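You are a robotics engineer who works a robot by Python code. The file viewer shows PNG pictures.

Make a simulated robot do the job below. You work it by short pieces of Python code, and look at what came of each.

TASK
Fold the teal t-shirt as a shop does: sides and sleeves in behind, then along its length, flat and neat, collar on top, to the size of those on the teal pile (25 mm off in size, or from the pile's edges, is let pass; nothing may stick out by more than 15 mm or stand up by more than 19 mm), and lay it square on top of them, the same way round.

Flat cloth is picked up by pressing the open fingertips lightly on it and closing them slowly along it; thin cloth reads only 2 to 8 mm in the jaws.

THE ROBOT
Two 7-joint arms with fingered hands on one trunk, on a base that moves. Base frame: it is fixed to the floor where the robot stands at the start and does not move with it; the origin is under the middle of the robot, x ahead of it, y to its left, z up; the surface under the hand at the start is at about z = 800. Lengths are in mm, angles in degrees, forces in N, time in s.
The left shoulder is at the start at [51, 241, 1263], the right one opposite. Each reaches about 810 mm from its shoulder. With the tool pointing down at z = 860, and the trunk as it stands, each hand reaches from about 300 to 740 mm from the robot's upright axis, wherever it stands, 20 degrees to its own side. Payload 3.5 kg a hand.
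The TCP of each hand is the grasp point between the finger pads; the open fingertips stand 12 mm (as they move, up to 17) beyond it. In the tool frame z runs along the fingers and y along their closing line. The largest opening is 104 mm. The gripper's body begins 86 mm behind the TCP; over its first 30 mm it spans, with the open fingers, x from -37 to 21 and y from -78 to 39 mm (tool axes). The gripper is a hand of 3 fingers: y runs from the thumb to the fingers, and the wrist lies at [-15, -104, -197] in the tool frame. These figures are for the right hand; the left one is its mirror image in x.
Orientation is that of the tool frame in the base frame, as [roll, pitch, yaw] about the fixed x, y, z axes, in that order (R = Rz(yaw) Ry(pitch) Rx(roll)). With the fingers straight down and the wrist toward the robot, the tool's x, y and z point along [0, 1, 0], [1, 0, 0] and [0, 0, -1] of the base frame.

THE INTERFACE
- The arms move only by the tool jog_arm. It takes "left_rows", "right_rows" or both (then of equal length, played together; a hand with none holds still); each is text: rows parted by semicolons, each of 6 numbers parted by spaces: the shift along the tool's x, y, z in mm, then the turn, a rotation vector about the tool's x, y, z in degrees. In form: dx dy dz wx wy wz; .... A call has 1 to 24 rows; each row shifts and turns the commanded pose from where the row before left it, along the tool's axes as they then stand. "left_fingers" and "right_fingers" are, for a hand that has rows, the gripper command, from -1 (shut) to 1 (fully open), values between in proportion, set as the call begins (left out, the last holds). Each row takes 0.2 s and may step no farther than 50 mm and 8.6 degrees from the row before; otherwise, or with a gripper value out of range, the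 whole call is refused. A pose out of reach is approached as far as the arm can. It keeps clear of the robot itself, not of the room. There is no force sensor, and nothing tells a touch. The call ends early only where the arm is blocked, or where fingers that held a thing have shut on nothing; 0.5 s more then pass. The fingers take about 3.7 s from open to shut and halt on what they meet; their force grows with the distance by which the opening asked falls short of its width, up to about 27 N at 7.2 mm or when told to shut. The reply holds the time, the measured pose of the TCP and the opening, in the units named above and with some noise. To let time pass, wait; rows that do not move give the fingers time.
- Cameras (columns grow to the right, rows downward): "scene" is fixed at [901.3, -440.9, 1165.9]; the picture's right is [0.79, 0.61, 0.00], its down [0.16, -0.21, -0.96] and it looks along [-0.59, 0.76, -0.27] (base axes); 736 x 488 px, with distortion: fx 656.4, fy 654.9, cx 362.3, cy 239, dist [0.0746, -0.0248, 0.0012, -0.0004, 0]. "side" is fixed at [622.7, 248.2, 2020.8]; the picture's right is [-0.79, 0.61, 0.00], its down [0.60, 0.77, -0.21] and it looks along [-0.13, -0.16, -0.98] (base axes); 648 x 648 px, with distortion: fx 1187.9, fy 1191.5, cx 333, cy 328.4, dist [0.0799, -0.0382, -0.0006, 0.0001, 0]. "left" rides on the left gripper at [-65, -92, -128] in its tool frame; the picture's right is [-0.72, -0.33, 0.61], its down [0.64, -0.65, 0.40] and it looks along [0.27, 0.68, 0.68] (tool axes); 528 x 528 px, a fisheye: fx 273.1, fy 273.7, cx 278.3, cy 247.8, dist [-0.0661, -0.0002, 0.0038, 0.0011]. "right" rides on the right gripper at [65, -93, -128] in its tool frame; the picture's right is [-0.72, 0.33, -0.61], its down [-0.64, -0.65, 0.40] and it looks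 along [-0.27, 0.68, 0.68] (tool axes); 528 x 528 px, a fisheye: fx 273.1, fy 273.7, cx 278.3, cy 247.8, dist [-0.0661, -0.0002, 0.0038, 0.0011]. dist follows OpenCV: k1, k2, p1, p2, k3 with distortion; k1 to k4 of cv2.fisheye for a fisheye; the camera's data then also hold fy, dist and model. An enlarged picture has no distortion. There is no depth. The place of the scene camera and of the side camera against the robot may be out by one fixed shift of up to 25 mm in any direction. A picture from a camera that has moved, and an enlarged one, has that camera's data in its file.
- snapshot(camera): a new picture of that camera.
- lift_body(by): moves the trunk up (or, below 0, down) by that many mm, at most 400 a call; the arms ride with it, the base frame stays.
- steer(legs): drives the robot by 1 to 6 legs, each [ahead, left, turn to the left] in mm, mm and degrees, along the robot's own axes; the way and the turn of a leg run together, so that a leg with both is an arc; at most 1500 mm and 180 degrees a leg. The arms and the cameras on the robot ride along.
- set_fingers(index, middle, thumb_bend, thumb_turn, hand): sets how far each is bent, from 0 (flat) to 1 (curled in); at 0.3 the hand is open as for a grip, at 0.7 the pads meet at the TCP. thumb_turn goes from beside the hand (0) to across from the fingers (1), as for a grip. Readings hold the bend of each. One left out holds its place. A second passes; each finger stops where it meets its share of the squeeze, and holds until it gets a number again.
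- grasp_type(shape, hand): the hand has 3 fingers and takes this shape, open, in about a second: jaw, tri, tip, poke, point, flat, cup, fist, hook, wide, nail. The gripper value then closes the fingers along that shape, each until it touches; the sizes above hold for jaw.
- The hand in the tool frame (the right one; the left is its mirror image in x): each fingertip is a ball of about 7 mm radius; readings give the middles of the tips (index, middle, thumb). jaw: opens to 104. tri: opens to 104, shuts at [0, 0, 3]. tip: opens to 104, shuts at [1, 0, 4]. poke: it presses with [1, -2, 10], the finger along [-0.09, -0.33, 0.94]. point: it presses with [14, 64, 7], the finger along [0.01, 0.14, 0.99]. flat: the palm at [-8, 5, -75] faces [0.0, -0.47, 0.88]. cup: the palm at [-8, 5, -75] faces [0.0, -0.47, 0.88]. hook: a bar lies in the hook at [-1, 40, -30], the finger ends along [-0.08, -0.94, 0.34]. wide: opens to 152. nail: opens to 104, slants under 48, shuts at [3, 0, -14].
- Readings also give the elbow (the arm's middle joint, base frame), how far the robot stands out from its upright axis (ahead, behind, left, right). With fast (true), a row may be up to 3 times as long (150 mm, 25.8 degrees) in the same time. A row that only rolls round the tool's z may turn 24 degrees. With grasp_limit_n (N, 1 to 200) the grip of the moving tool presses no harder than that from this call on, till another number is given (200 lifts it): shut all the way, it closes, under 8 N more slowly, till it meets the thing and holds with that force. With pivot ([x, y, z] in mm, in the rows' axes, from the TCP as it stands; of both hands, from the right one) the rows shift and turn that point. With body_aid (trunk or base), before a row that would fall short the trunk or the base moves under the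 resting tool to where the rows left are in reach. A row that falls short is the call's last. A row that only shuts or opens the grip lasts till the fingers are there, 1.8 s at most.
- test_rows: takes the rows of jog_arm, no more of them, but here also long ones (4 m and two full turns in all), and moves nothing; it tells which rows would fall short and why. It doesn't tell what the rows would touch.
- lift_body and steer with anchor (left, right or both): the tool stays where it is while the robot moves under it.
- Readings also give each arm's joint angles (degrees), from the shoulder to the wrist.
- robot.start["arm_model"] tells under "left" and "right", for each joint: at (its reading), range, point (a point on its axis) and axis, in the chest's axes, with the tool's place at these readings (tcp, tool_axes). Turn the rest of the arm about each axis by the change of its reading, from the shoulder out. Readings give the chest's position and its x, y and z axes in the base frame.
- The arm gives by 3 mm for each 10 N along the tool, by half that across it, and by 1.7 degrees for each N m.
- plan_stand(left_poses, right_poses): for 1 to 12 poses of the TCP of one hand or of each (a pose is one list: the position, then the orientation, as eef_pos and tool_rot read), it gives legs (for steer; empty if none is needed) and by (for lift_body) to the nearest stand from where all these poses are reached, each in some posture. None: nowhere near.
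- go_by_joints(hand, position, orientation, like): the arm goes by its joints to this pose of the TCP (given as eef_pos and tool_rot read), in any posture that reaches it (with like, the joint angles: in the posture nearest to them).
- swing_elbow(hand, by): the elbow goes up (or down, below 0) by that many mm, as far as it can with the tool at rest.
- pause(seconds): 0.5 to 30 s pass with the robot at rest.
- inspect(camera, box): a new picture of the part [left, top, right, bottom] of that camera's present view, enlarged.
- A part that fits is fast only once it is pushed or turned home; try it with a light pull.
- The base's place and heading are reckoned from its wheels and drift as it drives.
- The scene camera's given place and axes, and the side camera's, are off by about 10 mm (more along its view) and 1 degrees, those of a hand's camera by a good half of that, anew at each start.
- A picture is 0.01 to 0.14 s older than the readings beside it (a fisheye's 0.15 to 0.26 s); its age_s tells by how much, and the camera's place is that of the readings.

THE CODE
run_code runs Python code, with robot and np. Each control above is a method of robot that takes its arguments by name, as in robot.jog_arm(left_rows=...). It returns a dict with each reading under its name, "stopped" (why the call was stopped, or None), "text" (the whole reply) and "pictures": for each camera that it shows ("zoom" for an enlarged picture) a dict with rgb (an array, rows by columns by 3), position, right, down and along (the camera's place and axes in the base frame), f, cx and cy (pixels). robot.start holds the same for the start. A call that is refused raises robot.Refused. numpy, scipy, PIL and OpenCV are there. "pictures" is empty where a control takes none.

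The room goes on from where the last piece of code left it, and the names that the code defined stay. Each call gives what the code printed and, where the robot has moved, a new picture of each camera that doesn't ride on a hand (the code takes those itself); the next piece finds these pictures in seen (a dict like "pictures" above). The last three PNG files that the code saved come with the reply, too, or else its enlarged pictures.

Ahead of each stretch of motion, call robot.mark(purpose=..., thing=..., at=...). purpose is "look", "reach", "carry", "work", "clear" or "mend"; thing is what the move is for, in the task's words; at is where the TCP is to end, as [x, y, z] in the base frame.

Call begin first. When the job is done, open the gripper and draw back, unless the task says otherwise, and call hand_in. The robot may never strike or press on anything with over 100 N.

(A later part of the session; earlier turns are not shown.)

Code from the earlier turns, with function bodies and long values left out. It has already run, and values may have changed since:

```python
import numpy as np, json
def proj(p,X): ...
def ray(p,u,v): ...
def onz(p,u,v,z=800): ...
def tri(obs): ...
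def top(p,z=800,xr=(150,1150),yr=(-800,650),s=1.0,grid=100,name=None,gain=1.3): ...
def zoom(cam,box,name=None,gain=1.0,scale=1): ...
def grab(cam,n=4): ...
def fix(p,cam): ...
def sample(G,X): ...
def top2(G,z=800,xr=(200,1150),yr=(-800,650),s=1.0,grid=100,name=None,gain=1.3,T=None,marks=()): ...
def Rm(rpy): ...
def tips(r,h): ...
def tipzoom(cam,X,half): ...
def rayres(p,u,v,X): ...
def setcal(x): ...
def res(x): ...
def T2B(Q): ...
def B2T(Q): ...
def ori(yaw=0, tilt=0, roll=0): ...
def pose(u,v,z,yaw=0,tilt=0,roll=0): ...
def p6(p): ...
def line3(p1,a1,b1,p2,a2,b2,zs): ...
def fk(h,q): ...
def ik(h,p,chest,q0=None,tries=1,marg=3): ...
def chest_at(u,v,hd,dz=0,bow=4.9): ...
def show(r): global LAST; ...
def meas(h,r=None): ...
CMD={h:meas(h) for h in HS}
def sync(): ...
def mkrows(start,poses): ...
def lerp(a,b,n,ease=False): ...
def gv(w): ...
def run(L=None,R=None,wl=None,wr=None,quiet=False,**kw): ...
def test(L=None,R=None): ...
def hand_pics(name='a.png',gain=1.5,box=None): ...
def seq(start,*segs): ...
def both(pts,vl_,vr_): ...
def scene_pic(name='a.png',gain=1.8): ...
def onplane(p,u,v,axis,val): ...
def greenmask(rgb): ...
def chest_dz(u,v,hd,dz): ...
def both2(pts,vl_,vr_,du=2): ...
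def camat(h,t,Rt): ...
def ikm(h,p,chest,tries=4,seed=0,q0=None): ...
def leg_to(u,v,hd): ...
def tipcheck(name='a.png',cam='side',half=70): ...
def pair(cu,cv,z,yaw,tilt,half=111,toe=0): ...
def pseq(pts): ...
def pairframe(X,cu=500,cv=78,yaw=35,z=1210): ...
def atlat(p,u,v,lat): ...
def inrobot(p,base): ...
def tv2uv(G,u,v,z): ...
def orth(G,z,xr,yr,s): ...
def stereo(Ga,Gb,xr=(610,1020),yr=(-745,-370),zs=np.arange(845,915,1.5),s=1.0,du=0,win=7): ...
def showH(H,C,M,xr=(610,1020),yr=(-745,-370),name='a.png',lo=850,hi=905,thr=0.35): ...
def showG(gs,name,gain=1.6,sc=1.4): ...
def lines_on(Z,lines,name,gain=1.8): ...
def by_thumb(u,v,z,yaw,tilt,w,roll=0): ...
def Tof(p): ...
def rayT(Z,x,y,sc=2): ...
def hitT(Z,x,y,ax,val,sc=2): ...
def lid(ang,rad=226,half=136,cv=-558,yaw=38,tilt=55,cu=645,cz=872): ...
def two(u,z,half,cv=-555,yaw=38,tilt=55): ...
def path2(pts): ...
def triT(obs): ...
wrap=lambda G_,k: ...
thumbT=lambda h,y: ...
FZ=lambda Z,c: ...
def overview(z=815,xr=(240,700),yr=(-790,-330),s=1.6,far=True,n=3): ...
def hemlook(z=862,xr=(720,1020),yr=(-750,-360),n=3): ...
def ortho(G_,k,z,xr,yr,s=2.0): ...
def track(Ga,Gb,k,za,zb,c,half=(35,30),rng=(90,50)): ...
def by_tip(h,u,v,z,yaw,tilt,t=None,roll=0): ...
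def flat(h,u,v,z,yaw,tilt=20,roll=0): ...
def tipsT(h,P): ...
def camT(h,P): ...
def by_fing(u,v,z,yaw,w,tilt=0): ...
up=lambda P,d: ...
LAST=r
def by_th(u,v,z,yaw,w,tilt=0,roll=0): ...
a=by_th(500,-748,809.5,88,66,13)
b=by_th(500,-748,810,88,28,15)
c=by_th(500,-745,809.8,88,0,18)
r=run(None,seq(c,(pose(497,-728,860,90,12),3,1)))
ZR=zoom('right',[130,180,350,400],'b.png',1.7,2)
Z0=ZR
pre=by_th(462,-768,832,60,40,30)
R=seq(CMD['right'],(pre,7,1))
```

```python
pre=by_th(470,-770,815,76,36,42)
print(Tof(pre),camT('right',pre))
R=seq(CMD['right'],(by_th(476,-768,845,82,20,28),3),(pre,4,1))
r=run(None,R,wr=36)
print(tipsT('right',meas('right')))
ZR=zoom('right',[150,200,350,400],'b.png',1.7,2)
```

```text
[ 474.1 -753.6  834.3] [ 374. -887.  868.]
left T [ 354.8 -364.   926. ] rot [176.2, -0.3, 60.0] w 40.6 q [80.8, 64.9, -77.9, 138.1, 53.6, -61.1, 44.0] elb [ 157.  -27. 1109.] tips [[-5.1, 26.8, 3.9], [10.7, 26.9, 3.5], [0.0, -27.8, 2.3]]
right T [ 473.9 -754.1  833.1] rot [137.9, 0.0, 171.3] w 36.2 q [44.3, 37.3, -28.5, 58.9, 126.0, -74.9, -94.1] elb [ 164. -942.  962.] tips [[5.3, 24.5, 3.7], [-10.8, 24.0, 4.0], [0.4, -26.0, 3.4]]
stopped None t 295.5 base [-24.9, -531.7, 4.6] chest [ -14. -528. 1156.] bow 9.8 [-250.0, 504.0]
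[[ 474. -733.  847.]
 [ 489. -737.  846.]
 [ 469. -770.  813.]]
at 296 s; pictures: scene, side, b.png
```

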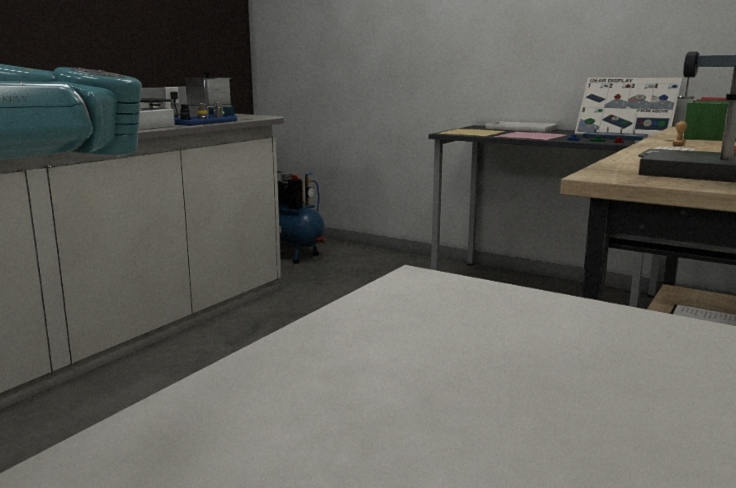

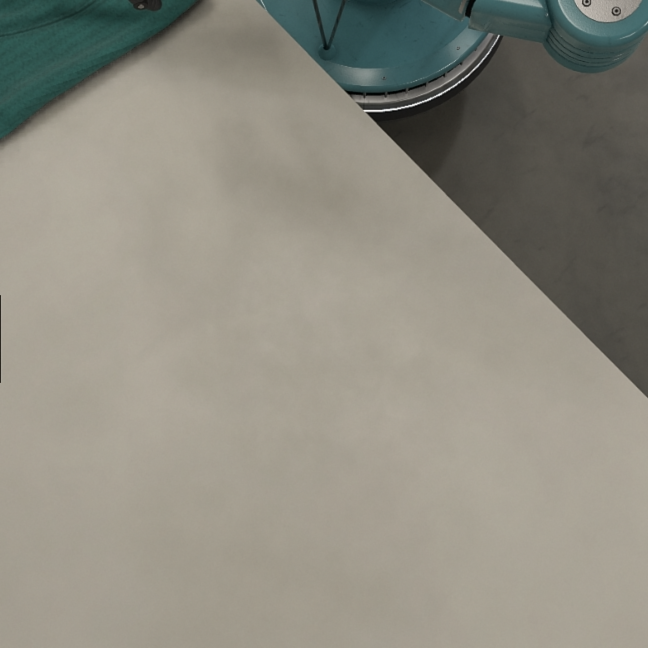

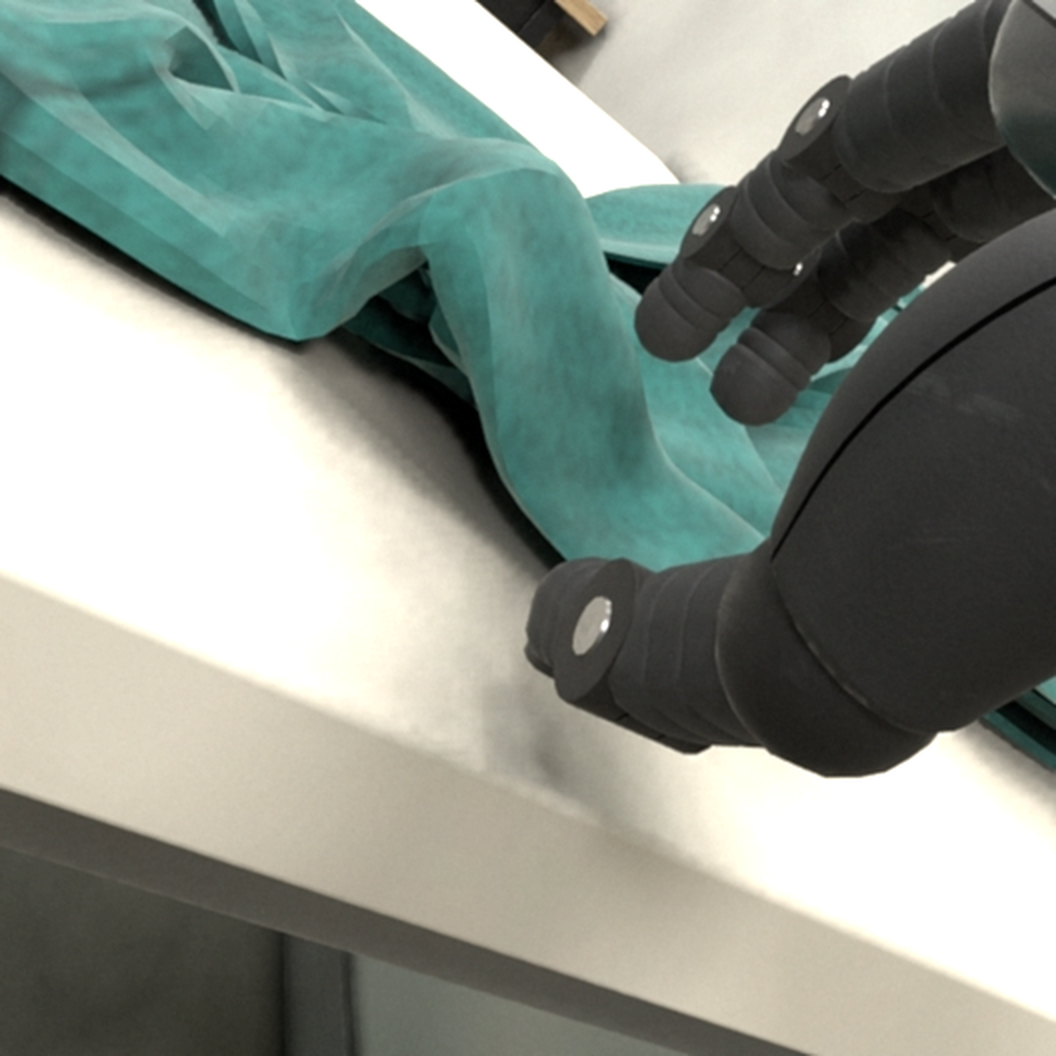

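```python
def curve3(Za,A,Zb,B):
    B=np.array(B,float); t=np.linspace(0,len(B)-1,200); Bi=np.stack([np.interp(t,range(len(B)),B[:,k]) for k in (0,1)],1)
    for a_ in A:
        best=min((triT([(Za,*a_,2),(Zb,*b_,2)]) for b_ in Bi),key=lambda x:x[1][0]); print(a_,best)
curve3(ZR,[(425,262),(445,320),(470,380),(487,440),(510,495),(545,540),(570,562)],Z0,[(385,345),(412,385),(422,440),(430,510),(445,570),(470,620),(520,690),(593,765)])
```

```text
(425, 262) (array([ 440., -715.,  824.]), [1.0, 1.0])
(445, 320) (array([ 449., -714.,  818.]), [0.1, 0.1])
(470, 380) (array([ 457., -719.,  814.]), [0.0, 0.0])
(487, 440) (array([ 464., -724.,  808.]), [0.0, 0.0])
(510, 495) (array([ 472., -728.,  804.]), [0.0, 0.0])
(545, 540) (array([ 480., -734.,  803.]), [0.0, 0.0])
(570, 562) (array([ 484., -737.,  803.]), [0.1, 0.1])
at 296 s; pictures: none, as the robot has not moved
```

```python
ZR3=zoom('right',[200,235,280,315],'b.png',2.6,2)
ZL=zoom('left',[310,75,400,135],'a.png',2.0,2)
```

```text
at 296 s; pictures: b.png, a.png
```

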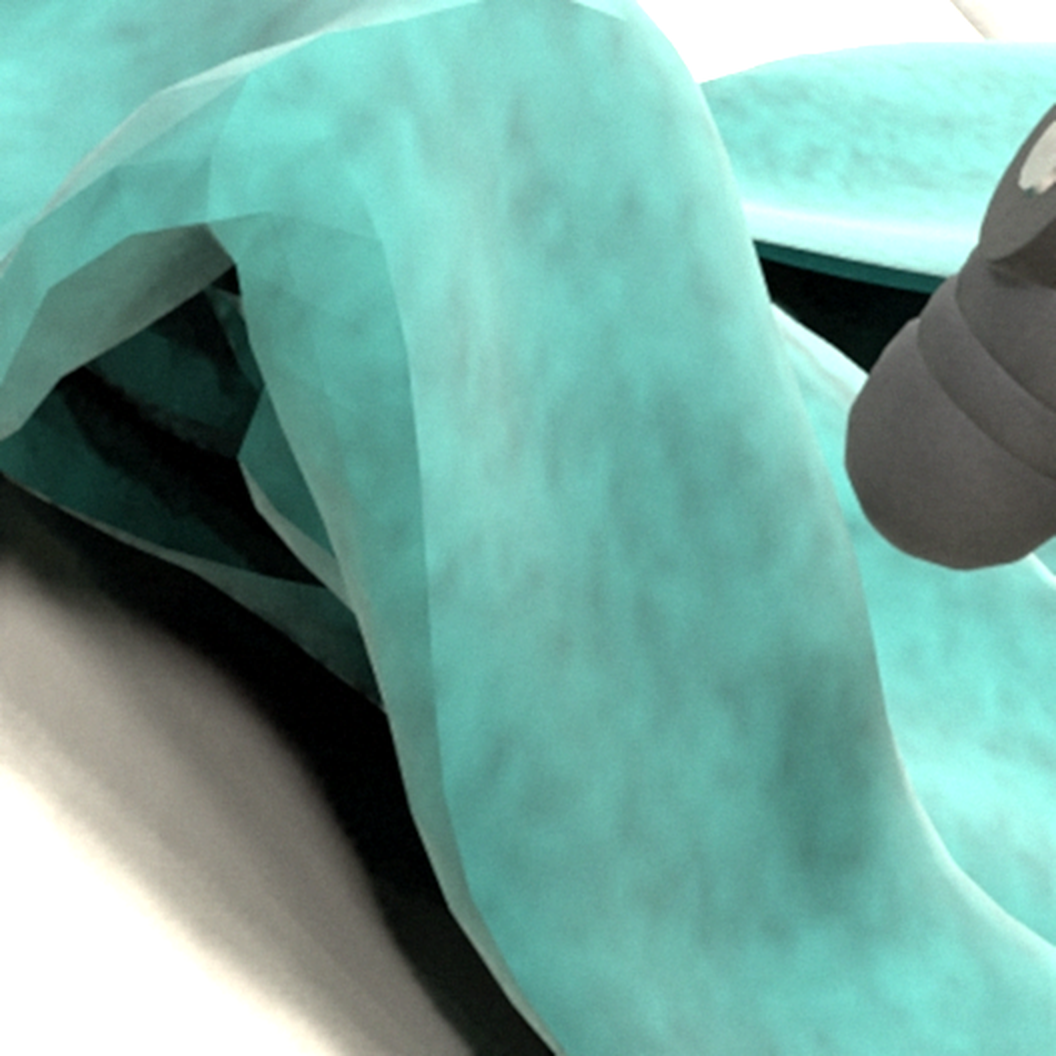

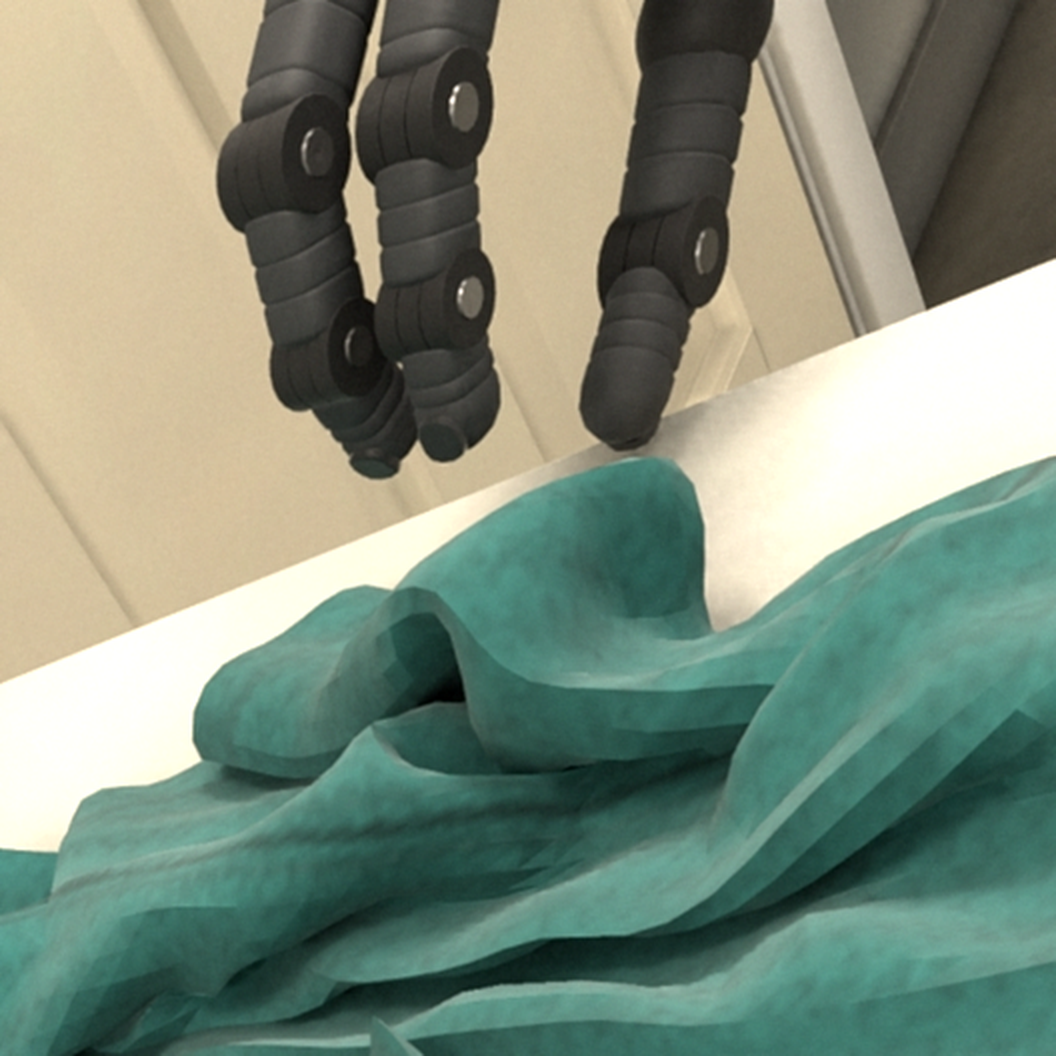

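```python
print(hitT(ZR,300,338,2,803),hitT(ZR3,240,458,2,812),hitT(ZR3,255,503,2,810))
t0=by_th(444,-742,811,62,36,44); t1=by_th(457,-714,810.5,62,36,44); t2=by_th(460,-710,828,62,36,48)
R=seq(CMD['right'],(t0,3),(t1,3),(t2,3,1))
test(None,R)
r=run(None,R)
print(tipsT('right',meas('right')))
ZR=zoom('right',[180,210,340,370],'b.png',1.8,2)
ZL=zoom('left',[310,65,410,145],'a.png',2.0,2)
```

```text
[ 432. -715.  803.] [ 453. -700.  812.] [ 456. -699.  810.]
every row is in reach
right fingertips at the last pose, as now bent (base frame): [[529.0, -631.0, 864.0], [545.0, -638.0, 864.0], [521.0, -666.0, 827.0]]
left T [ 354.8 -364.   925.9] rot [176.2, -0.3, 60.0] w 40.6 q [80.8, 64.9, -77.9, 138.1, 53.6, -61.1, 44.0] elb [ 157.  -27. 1109.] tips [[-5.1, 26.8, 3.9], [10.7, 26.9, 3.5], [0.0, -27.8, 2.3]]
right T [ 466.8 -696.6  848.4] rot [132.2, 0.1, 157.3] w 36.2 q [28.7, 38.5, -24.6, 84.7, 126.1, -47.4, -86.9] elb [ 106. -948.  931.] tips [[5.3, 24.5, 3.7], [-10.8, 24.0, 4.0], [0.4, -26.0, 3.4]]
stopped None t 297.8 base [-24.9, -531.7, 4.6] chest [ -14. -528. 1156.] bow 9.8 [-250.0, 504.0]
[[ 471. -677.  864.]
 [ 485. -685.  864.]
 [ 460. -710.  827.]]
at 298 s; pictures: scene, side, b.png, a.png
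```

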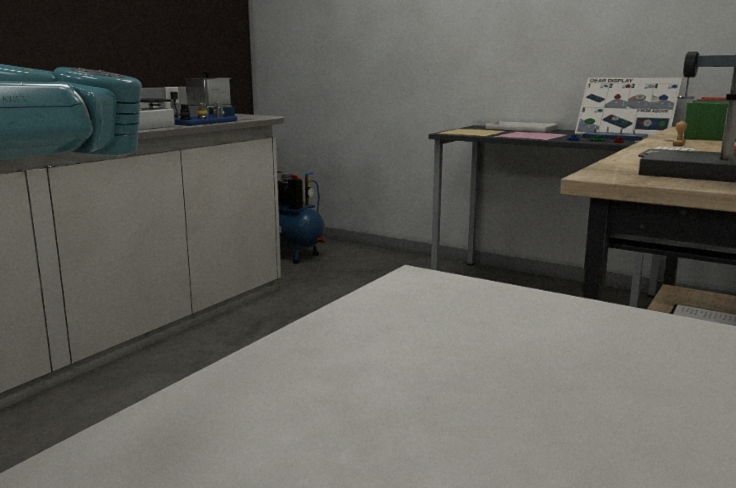

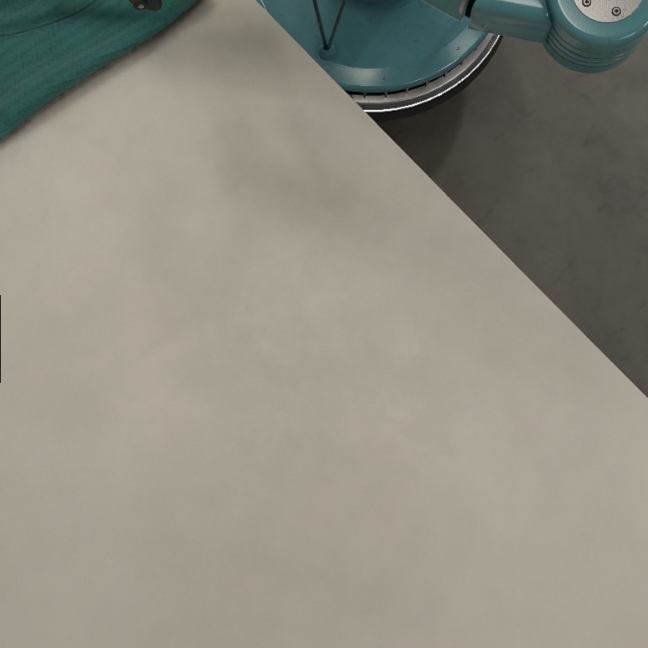

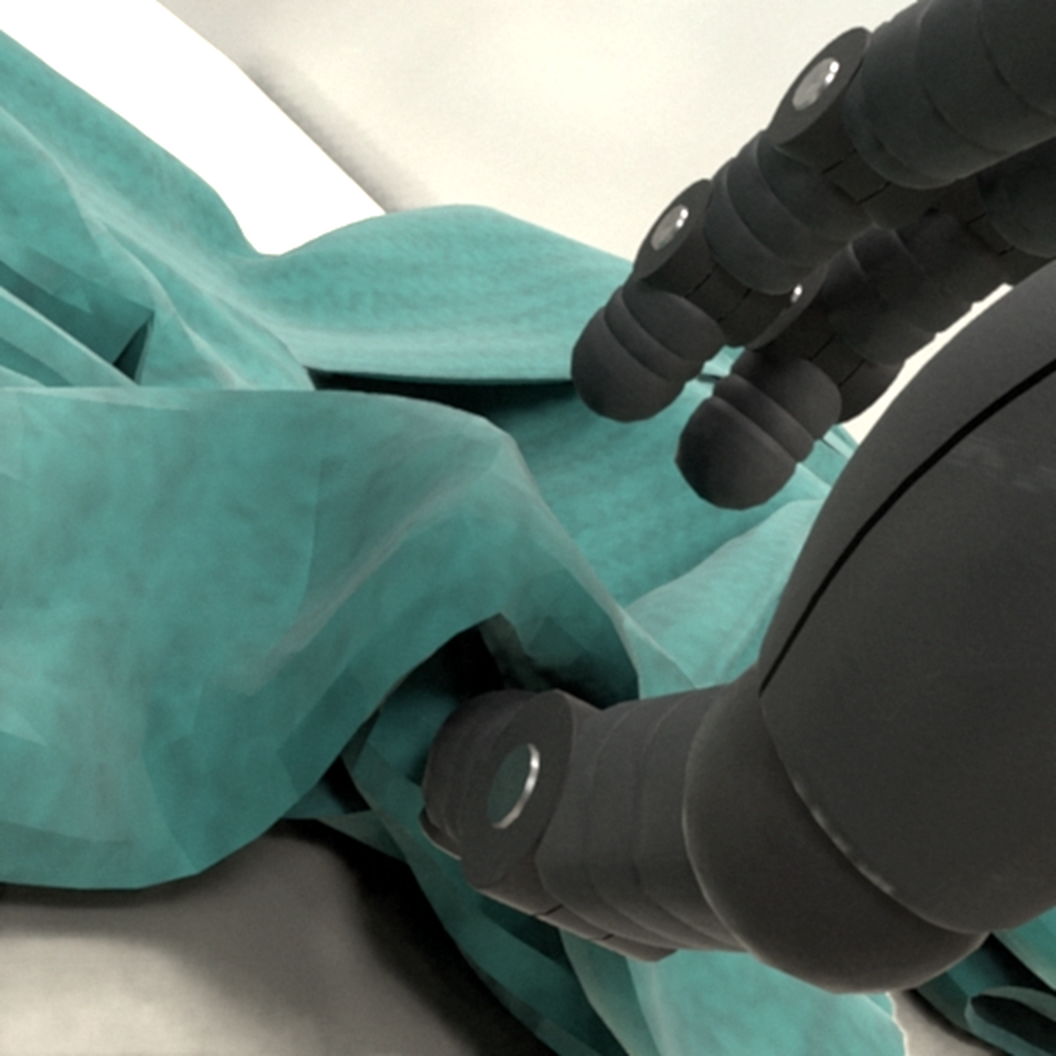

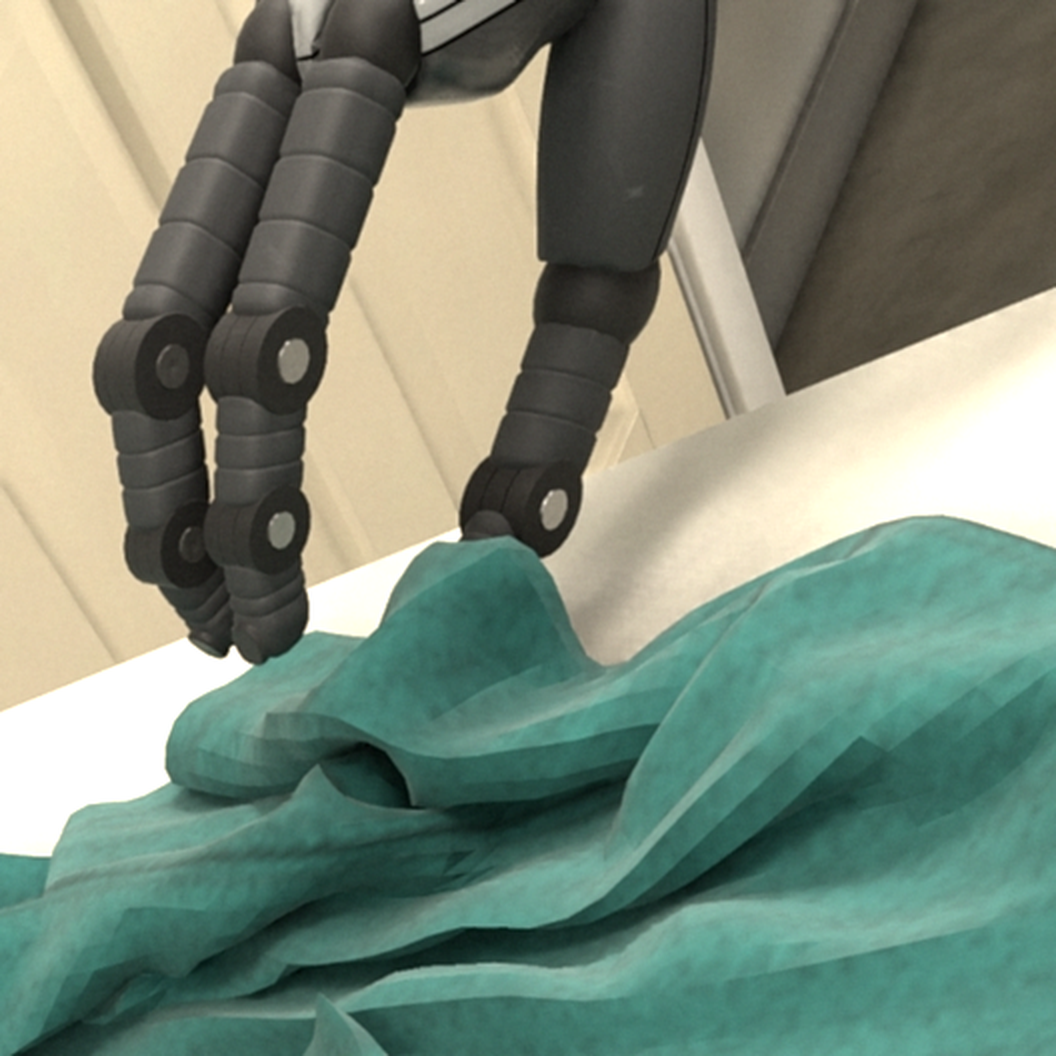

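```python
t3=by_th(466,-699,828,62,36,48); t4=by_th(467,-698,832,62,0,48)
r=run(None,seq(t2,(t3,2,1)),quiet=True)
r=run(None,seq(t3,(t4,7),(t4,1)),wr=0,quiet=True); print(r['right_fingertips'],tipsT('right',meas('right')))
r=run(None,seq(t4,(pose(462,-695,895,70,38),4,1)))
ps=hand_pics('a.png',1.6)
ZL=zoom('left',[280,45,420,165],'b.png',2.0,2)
```

```text
[[6.2, 3.5, 4.7], [-11.1, 1.2, 5.2], [0.4, -11.3, 3.8]] [[ 465. -687.  838.]
 [ 480. -696.  836.]
 [ 465. -699.  828.]]
left T [ 354.8 -364.   925.9] rot [176.2, -0.3, 60.0] w 40.6 q [80.8, 64.9, -77.9, 138.1, 53.6, -61.1, 44.0] elb [ 157.  -27. 1109.] tips [[-5.1, 26.8, 3.9], [10.7, 26.9, 3.5], [0.0, -27.8, 2.3]]
right T [ 461.9 -694.7  893.8] rot [141.9, -0.2, 165.2] w 0.0 q [41.4, 45.5, -33.5, 89.2, 119.3, -52.0, -70.4] elb [ 140. -974.  976.] tips [[7.1, 1.8, 4.4], [-12.3, -0.8, 4.0], [-1.7, -9.7, 3.7]]
stopped None t 302.6 base [-24.9, -531.7, 4.6] chest [ -14. -528. 1156.] bow 9.8 [-250.0, 504.0]
at 303 s; pictures: scene, side, a.png, b.png
```

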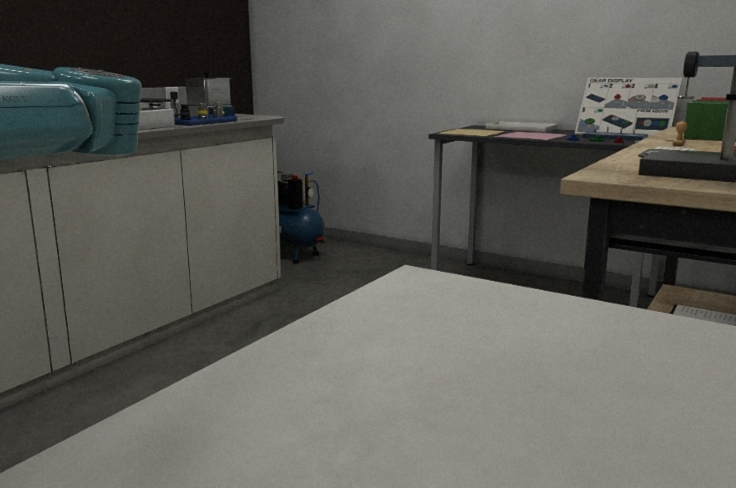

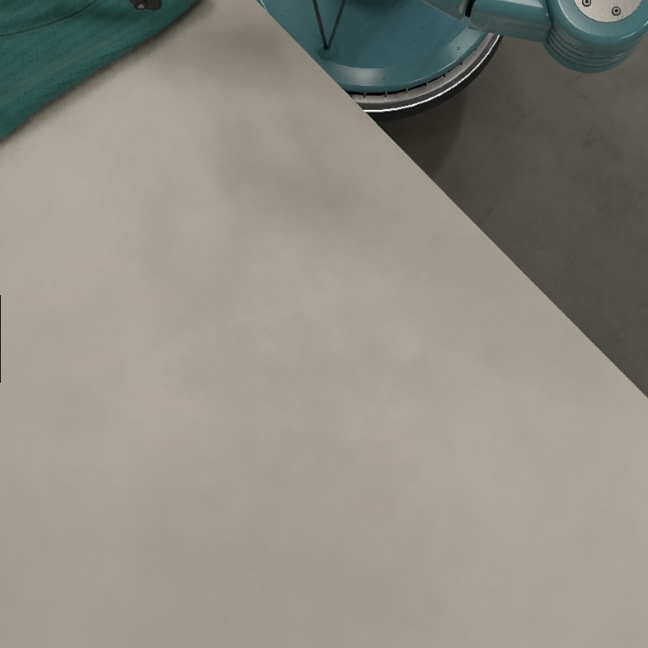

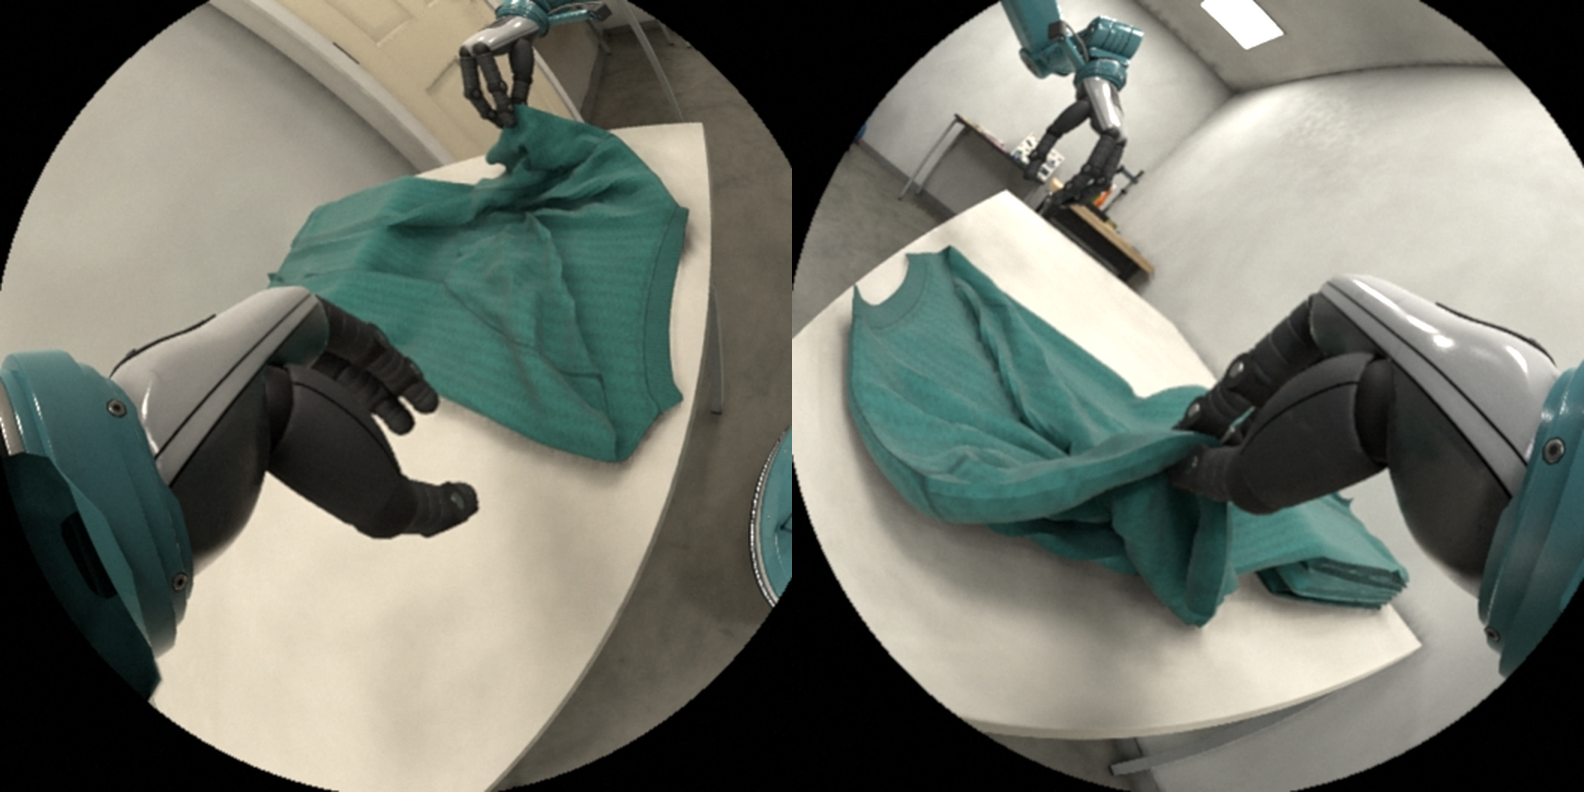

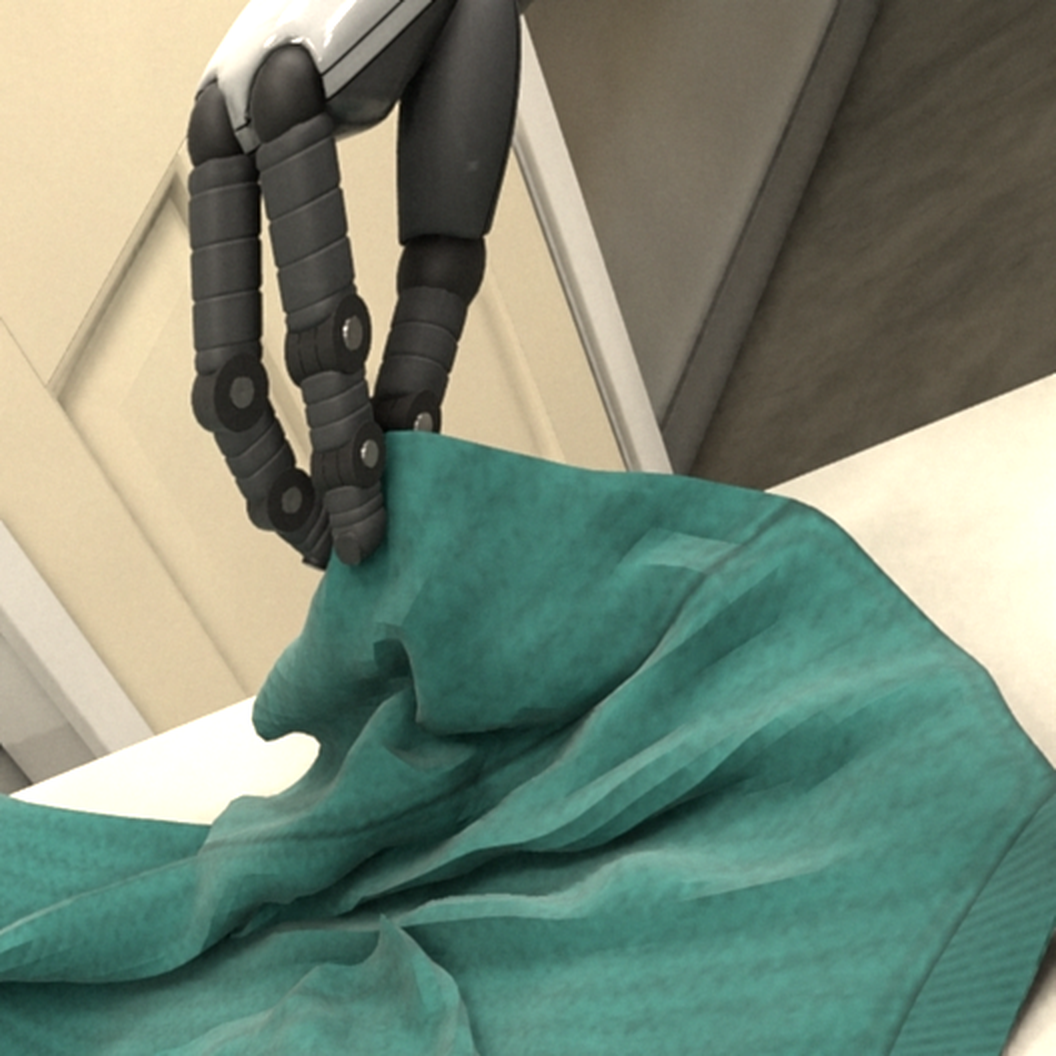

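```python
robot.mark(purpose='mend',thing='teal t-shirt (shake out the right sleeve)',at=[float(x) for x in pose(425,-735,928)[0]])
r=run(None,seq(CMD['right'],(pose(425,-738,928,78,22),5,1)))
ps=hand_pics('a.png',1.6)
ZL=zoom('left',[280,25,470,195],'b.png',2.0,2)
```

```text
left T [ 354.9 -363.9  925.9] rot [176.2, -0.3, 60.0] w 40.6 q [80.9, 64.9, -77.8, 138.2, 53.7, -61.2, 44.0] elb [ 157.  -27. 1108.] tips [[-5.1, 26.8, 3.9], [10.7, 26.9, 3.5], [0.0, -27.8, 2.3]]
right T [ 425.3 -738.1  927.2] rot [158.2, -0.2, 173.2] w 0.0 q [53.2, 55.3, -39.9, 95.7, 114.0, -64.8, -58.3] elb [  147. -1007.  1032.] tips [[7.1, 1.8, 4.4], [-12.3, -0.8, 4.0], [-0.2, -8.2, 3.2]]
stopped None t 304.1 base [-24.9, -531.7, 4.6] chest [ -13. -528. 1156.] bow 9.9 [-250.0, 504.0]
at 305 s; pictures: scene, side, a.png, b.png
```

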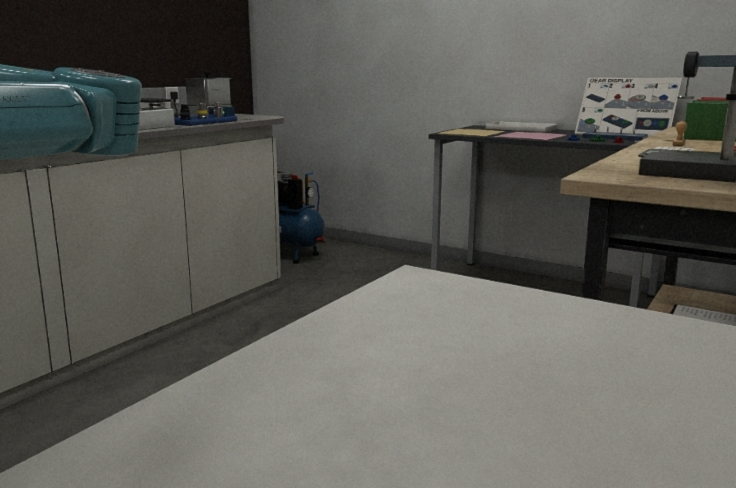

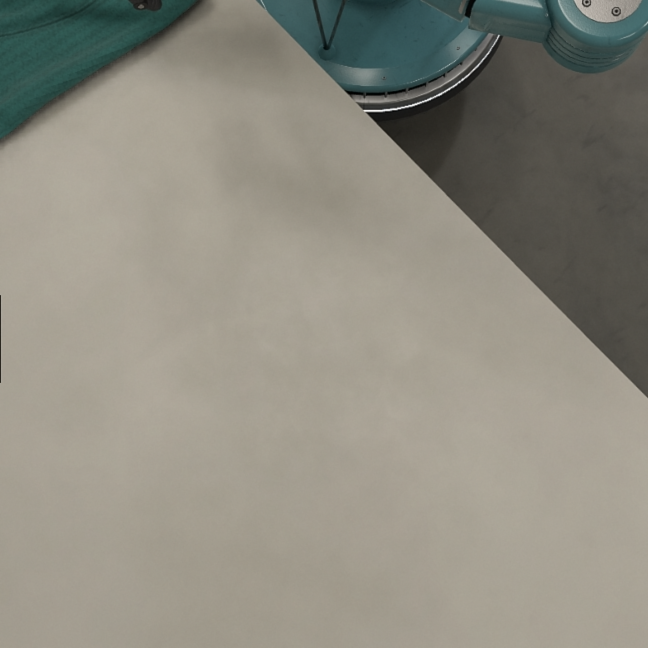

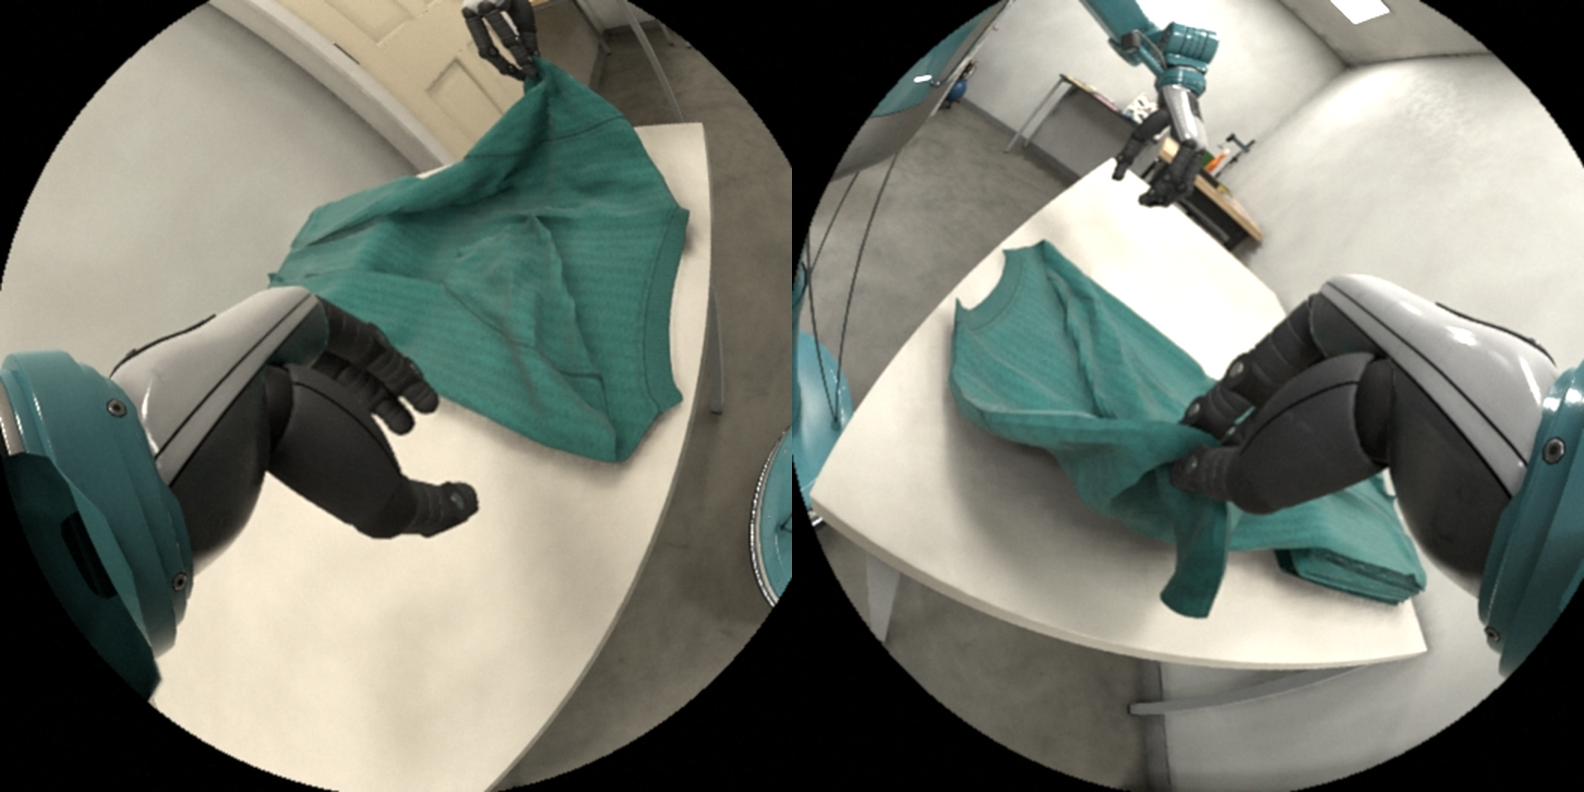

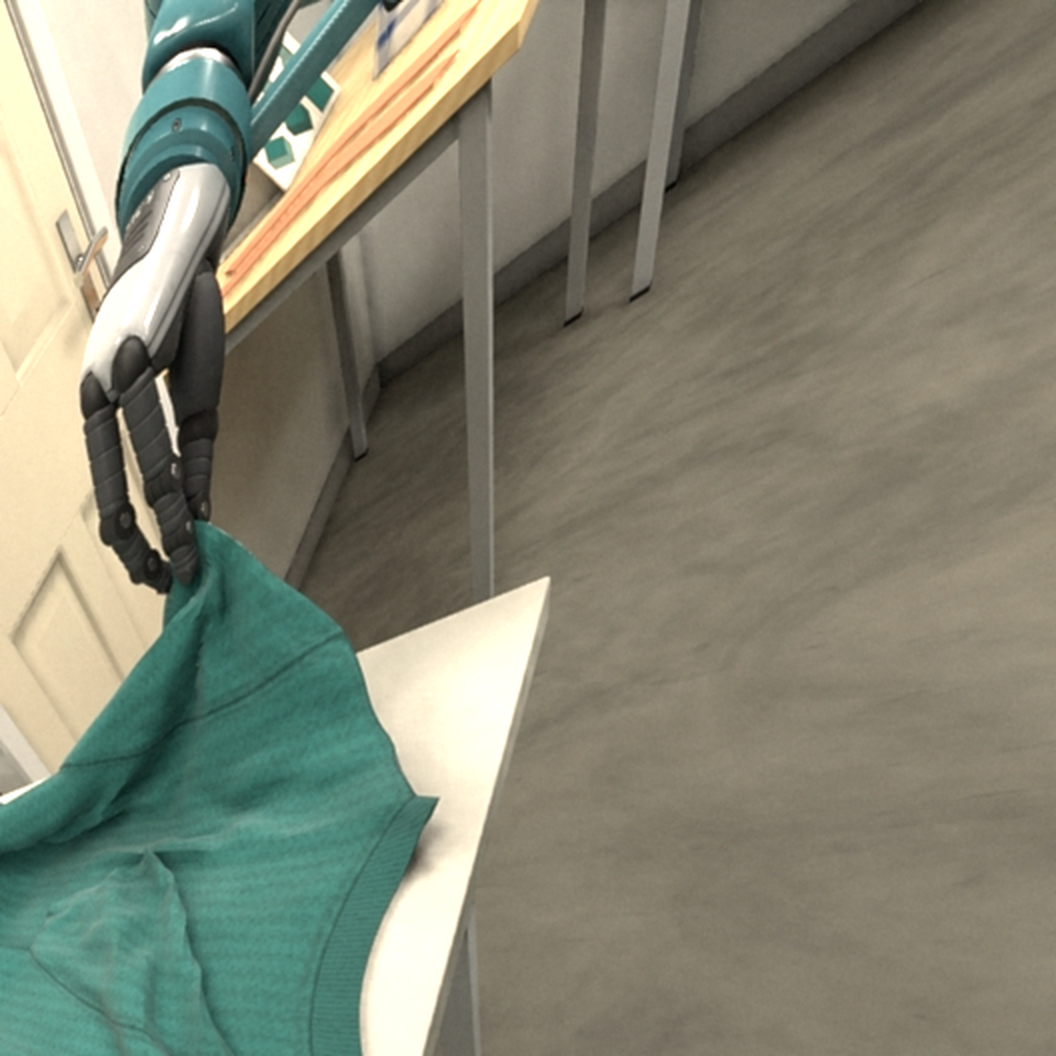

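```python
ZR=zoom('right',[150,250,350,450],'b.png',1.8,2)
G1={'left':grab('left',3)}
top2(G1['left'],z=806,xr=(260,700),yr=(-790,-380),s=2,grid=50,T=T2B,gain=1.8,name='a.png')
```

```text
at 305 s; pictures: b.png, a.png
```

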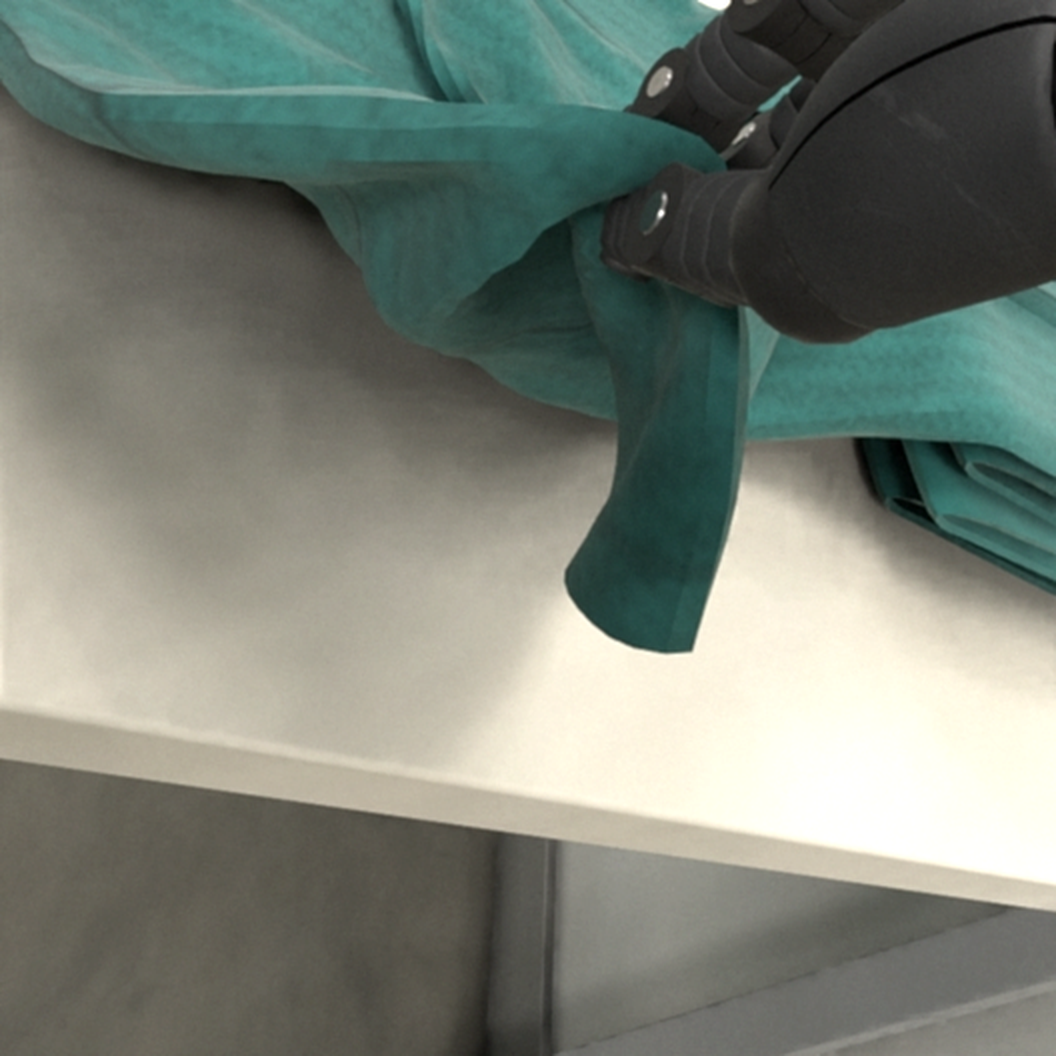

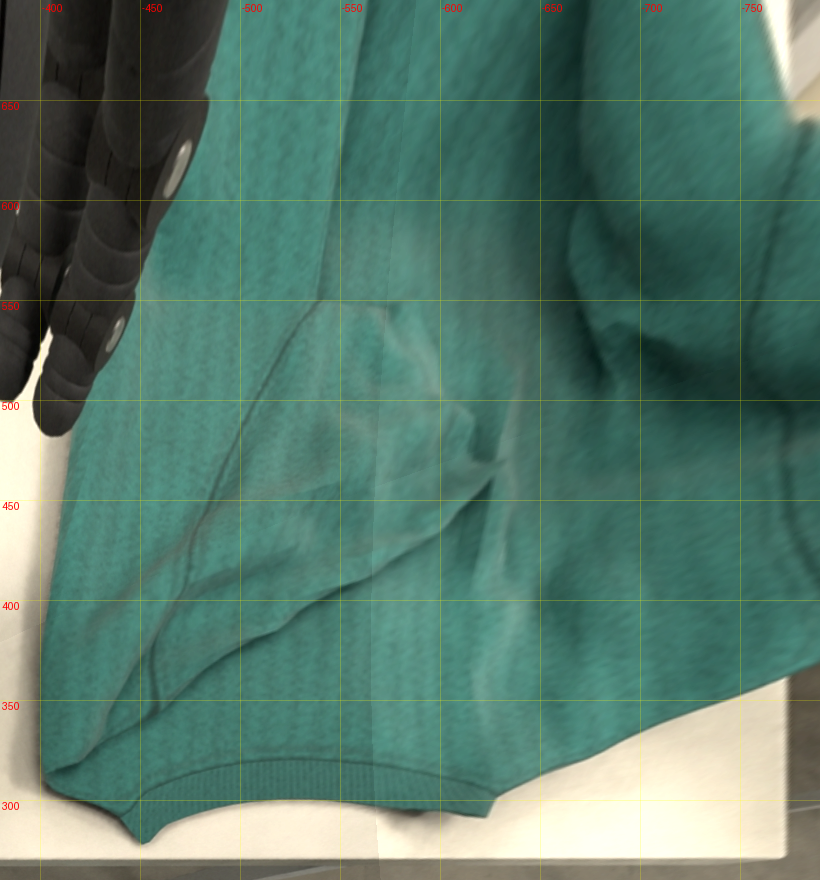

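```python
tcp=B2T(LAST['right_eef_pos'])
for px in [(692,650),(567,578),(745,330)]:
    o,d=rayT(ZR,*px,2)
    print(px,[(np.round(o+d*t).tolist(),round(float(np.linalg.norm(o+d*t-tcp)))) for t in (140,160,180,200,220,240)])
```

```text
(692, 650) [([427.0, -807.0, 919.0], 70), ([441.0, -801.0, 906.0], 68), ([454.0, -794.0, 893.0], 72), ([467.0, -787.0, 879.0], 80), ([481.0, -780.0, 866.0], 93), ([494.0, -774.0, 853.0], 107)]
(567, 578) [([414.0, -800.0, 912.0], 65), ([425.0, -792.0, 897.0], 62), ([437.0, -784.0, 883.0], 65), ([448.0, -776.0, 868.0], 74), ([460.0, -768.0, 854.0], 86), ([471.0, -760.0, 839.0], 101)]
(745, 330) [([423.0, -776.0, 939.0], 39), ([435.0, -764.0, 928.0], 28), ([448.0, -753.0, 917.0], 29), ([460.0, -742.0, 907.0], 41), ([473.0, -730.0, 896.0], 58), ([486.0, -719.0, 886.0], 76)]
at 305 s; pictures: none, as the robot has not moved
```

```python
robot.mark(purpose='mend',thing='teal t-shirt (set the right cuff on the table edge to grip its corner)',at=[float(x) for x in pose(428,-728,824)[0]])
r=run(None,seq(CMD['right'],(pose(425,-750,860,78,12),4),(pose(427,-730,826,78,6),3,1)))
ps=hand_pics('a.png',1.6)
ZR=zoom('right',[150,250,370,470],'b.png',1.8,2)
```

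```text
left T [ 355.  -363.9  925.6] rot [176.3, -0.3, 60.0] w 40.6 q [80.7, 64.9, -77.9, 138.1, 53.5, -61.1, 44.0] elb [ 157.  -27. 1109.] tips [[-5.1, 26.8, 3.9], [10.7, 26.9, 3.5], [0.0, -27.8, 2.3]]
right T [ 426.8 -729.6  825.1] rot [173.9, -0.1, 173.2] w 0.0 q [54.9, 49.0, -51.9, 91.9, 95.7, -63.2, -53.3] elb [ 167. -983. 1014.] tips [[7.3, 2.7, 3.5], [-12.3, -0.8, 4.0], [-0.2, -8.2, 3.2]]
stopped None t 307.5 base [-24.9, -531.7, 4.6] chest [ -14. -528. 1157.] bow 9.8 [-250.0, 504.0]
at 307 s; pictures: scene, side, a.png, b.png
```

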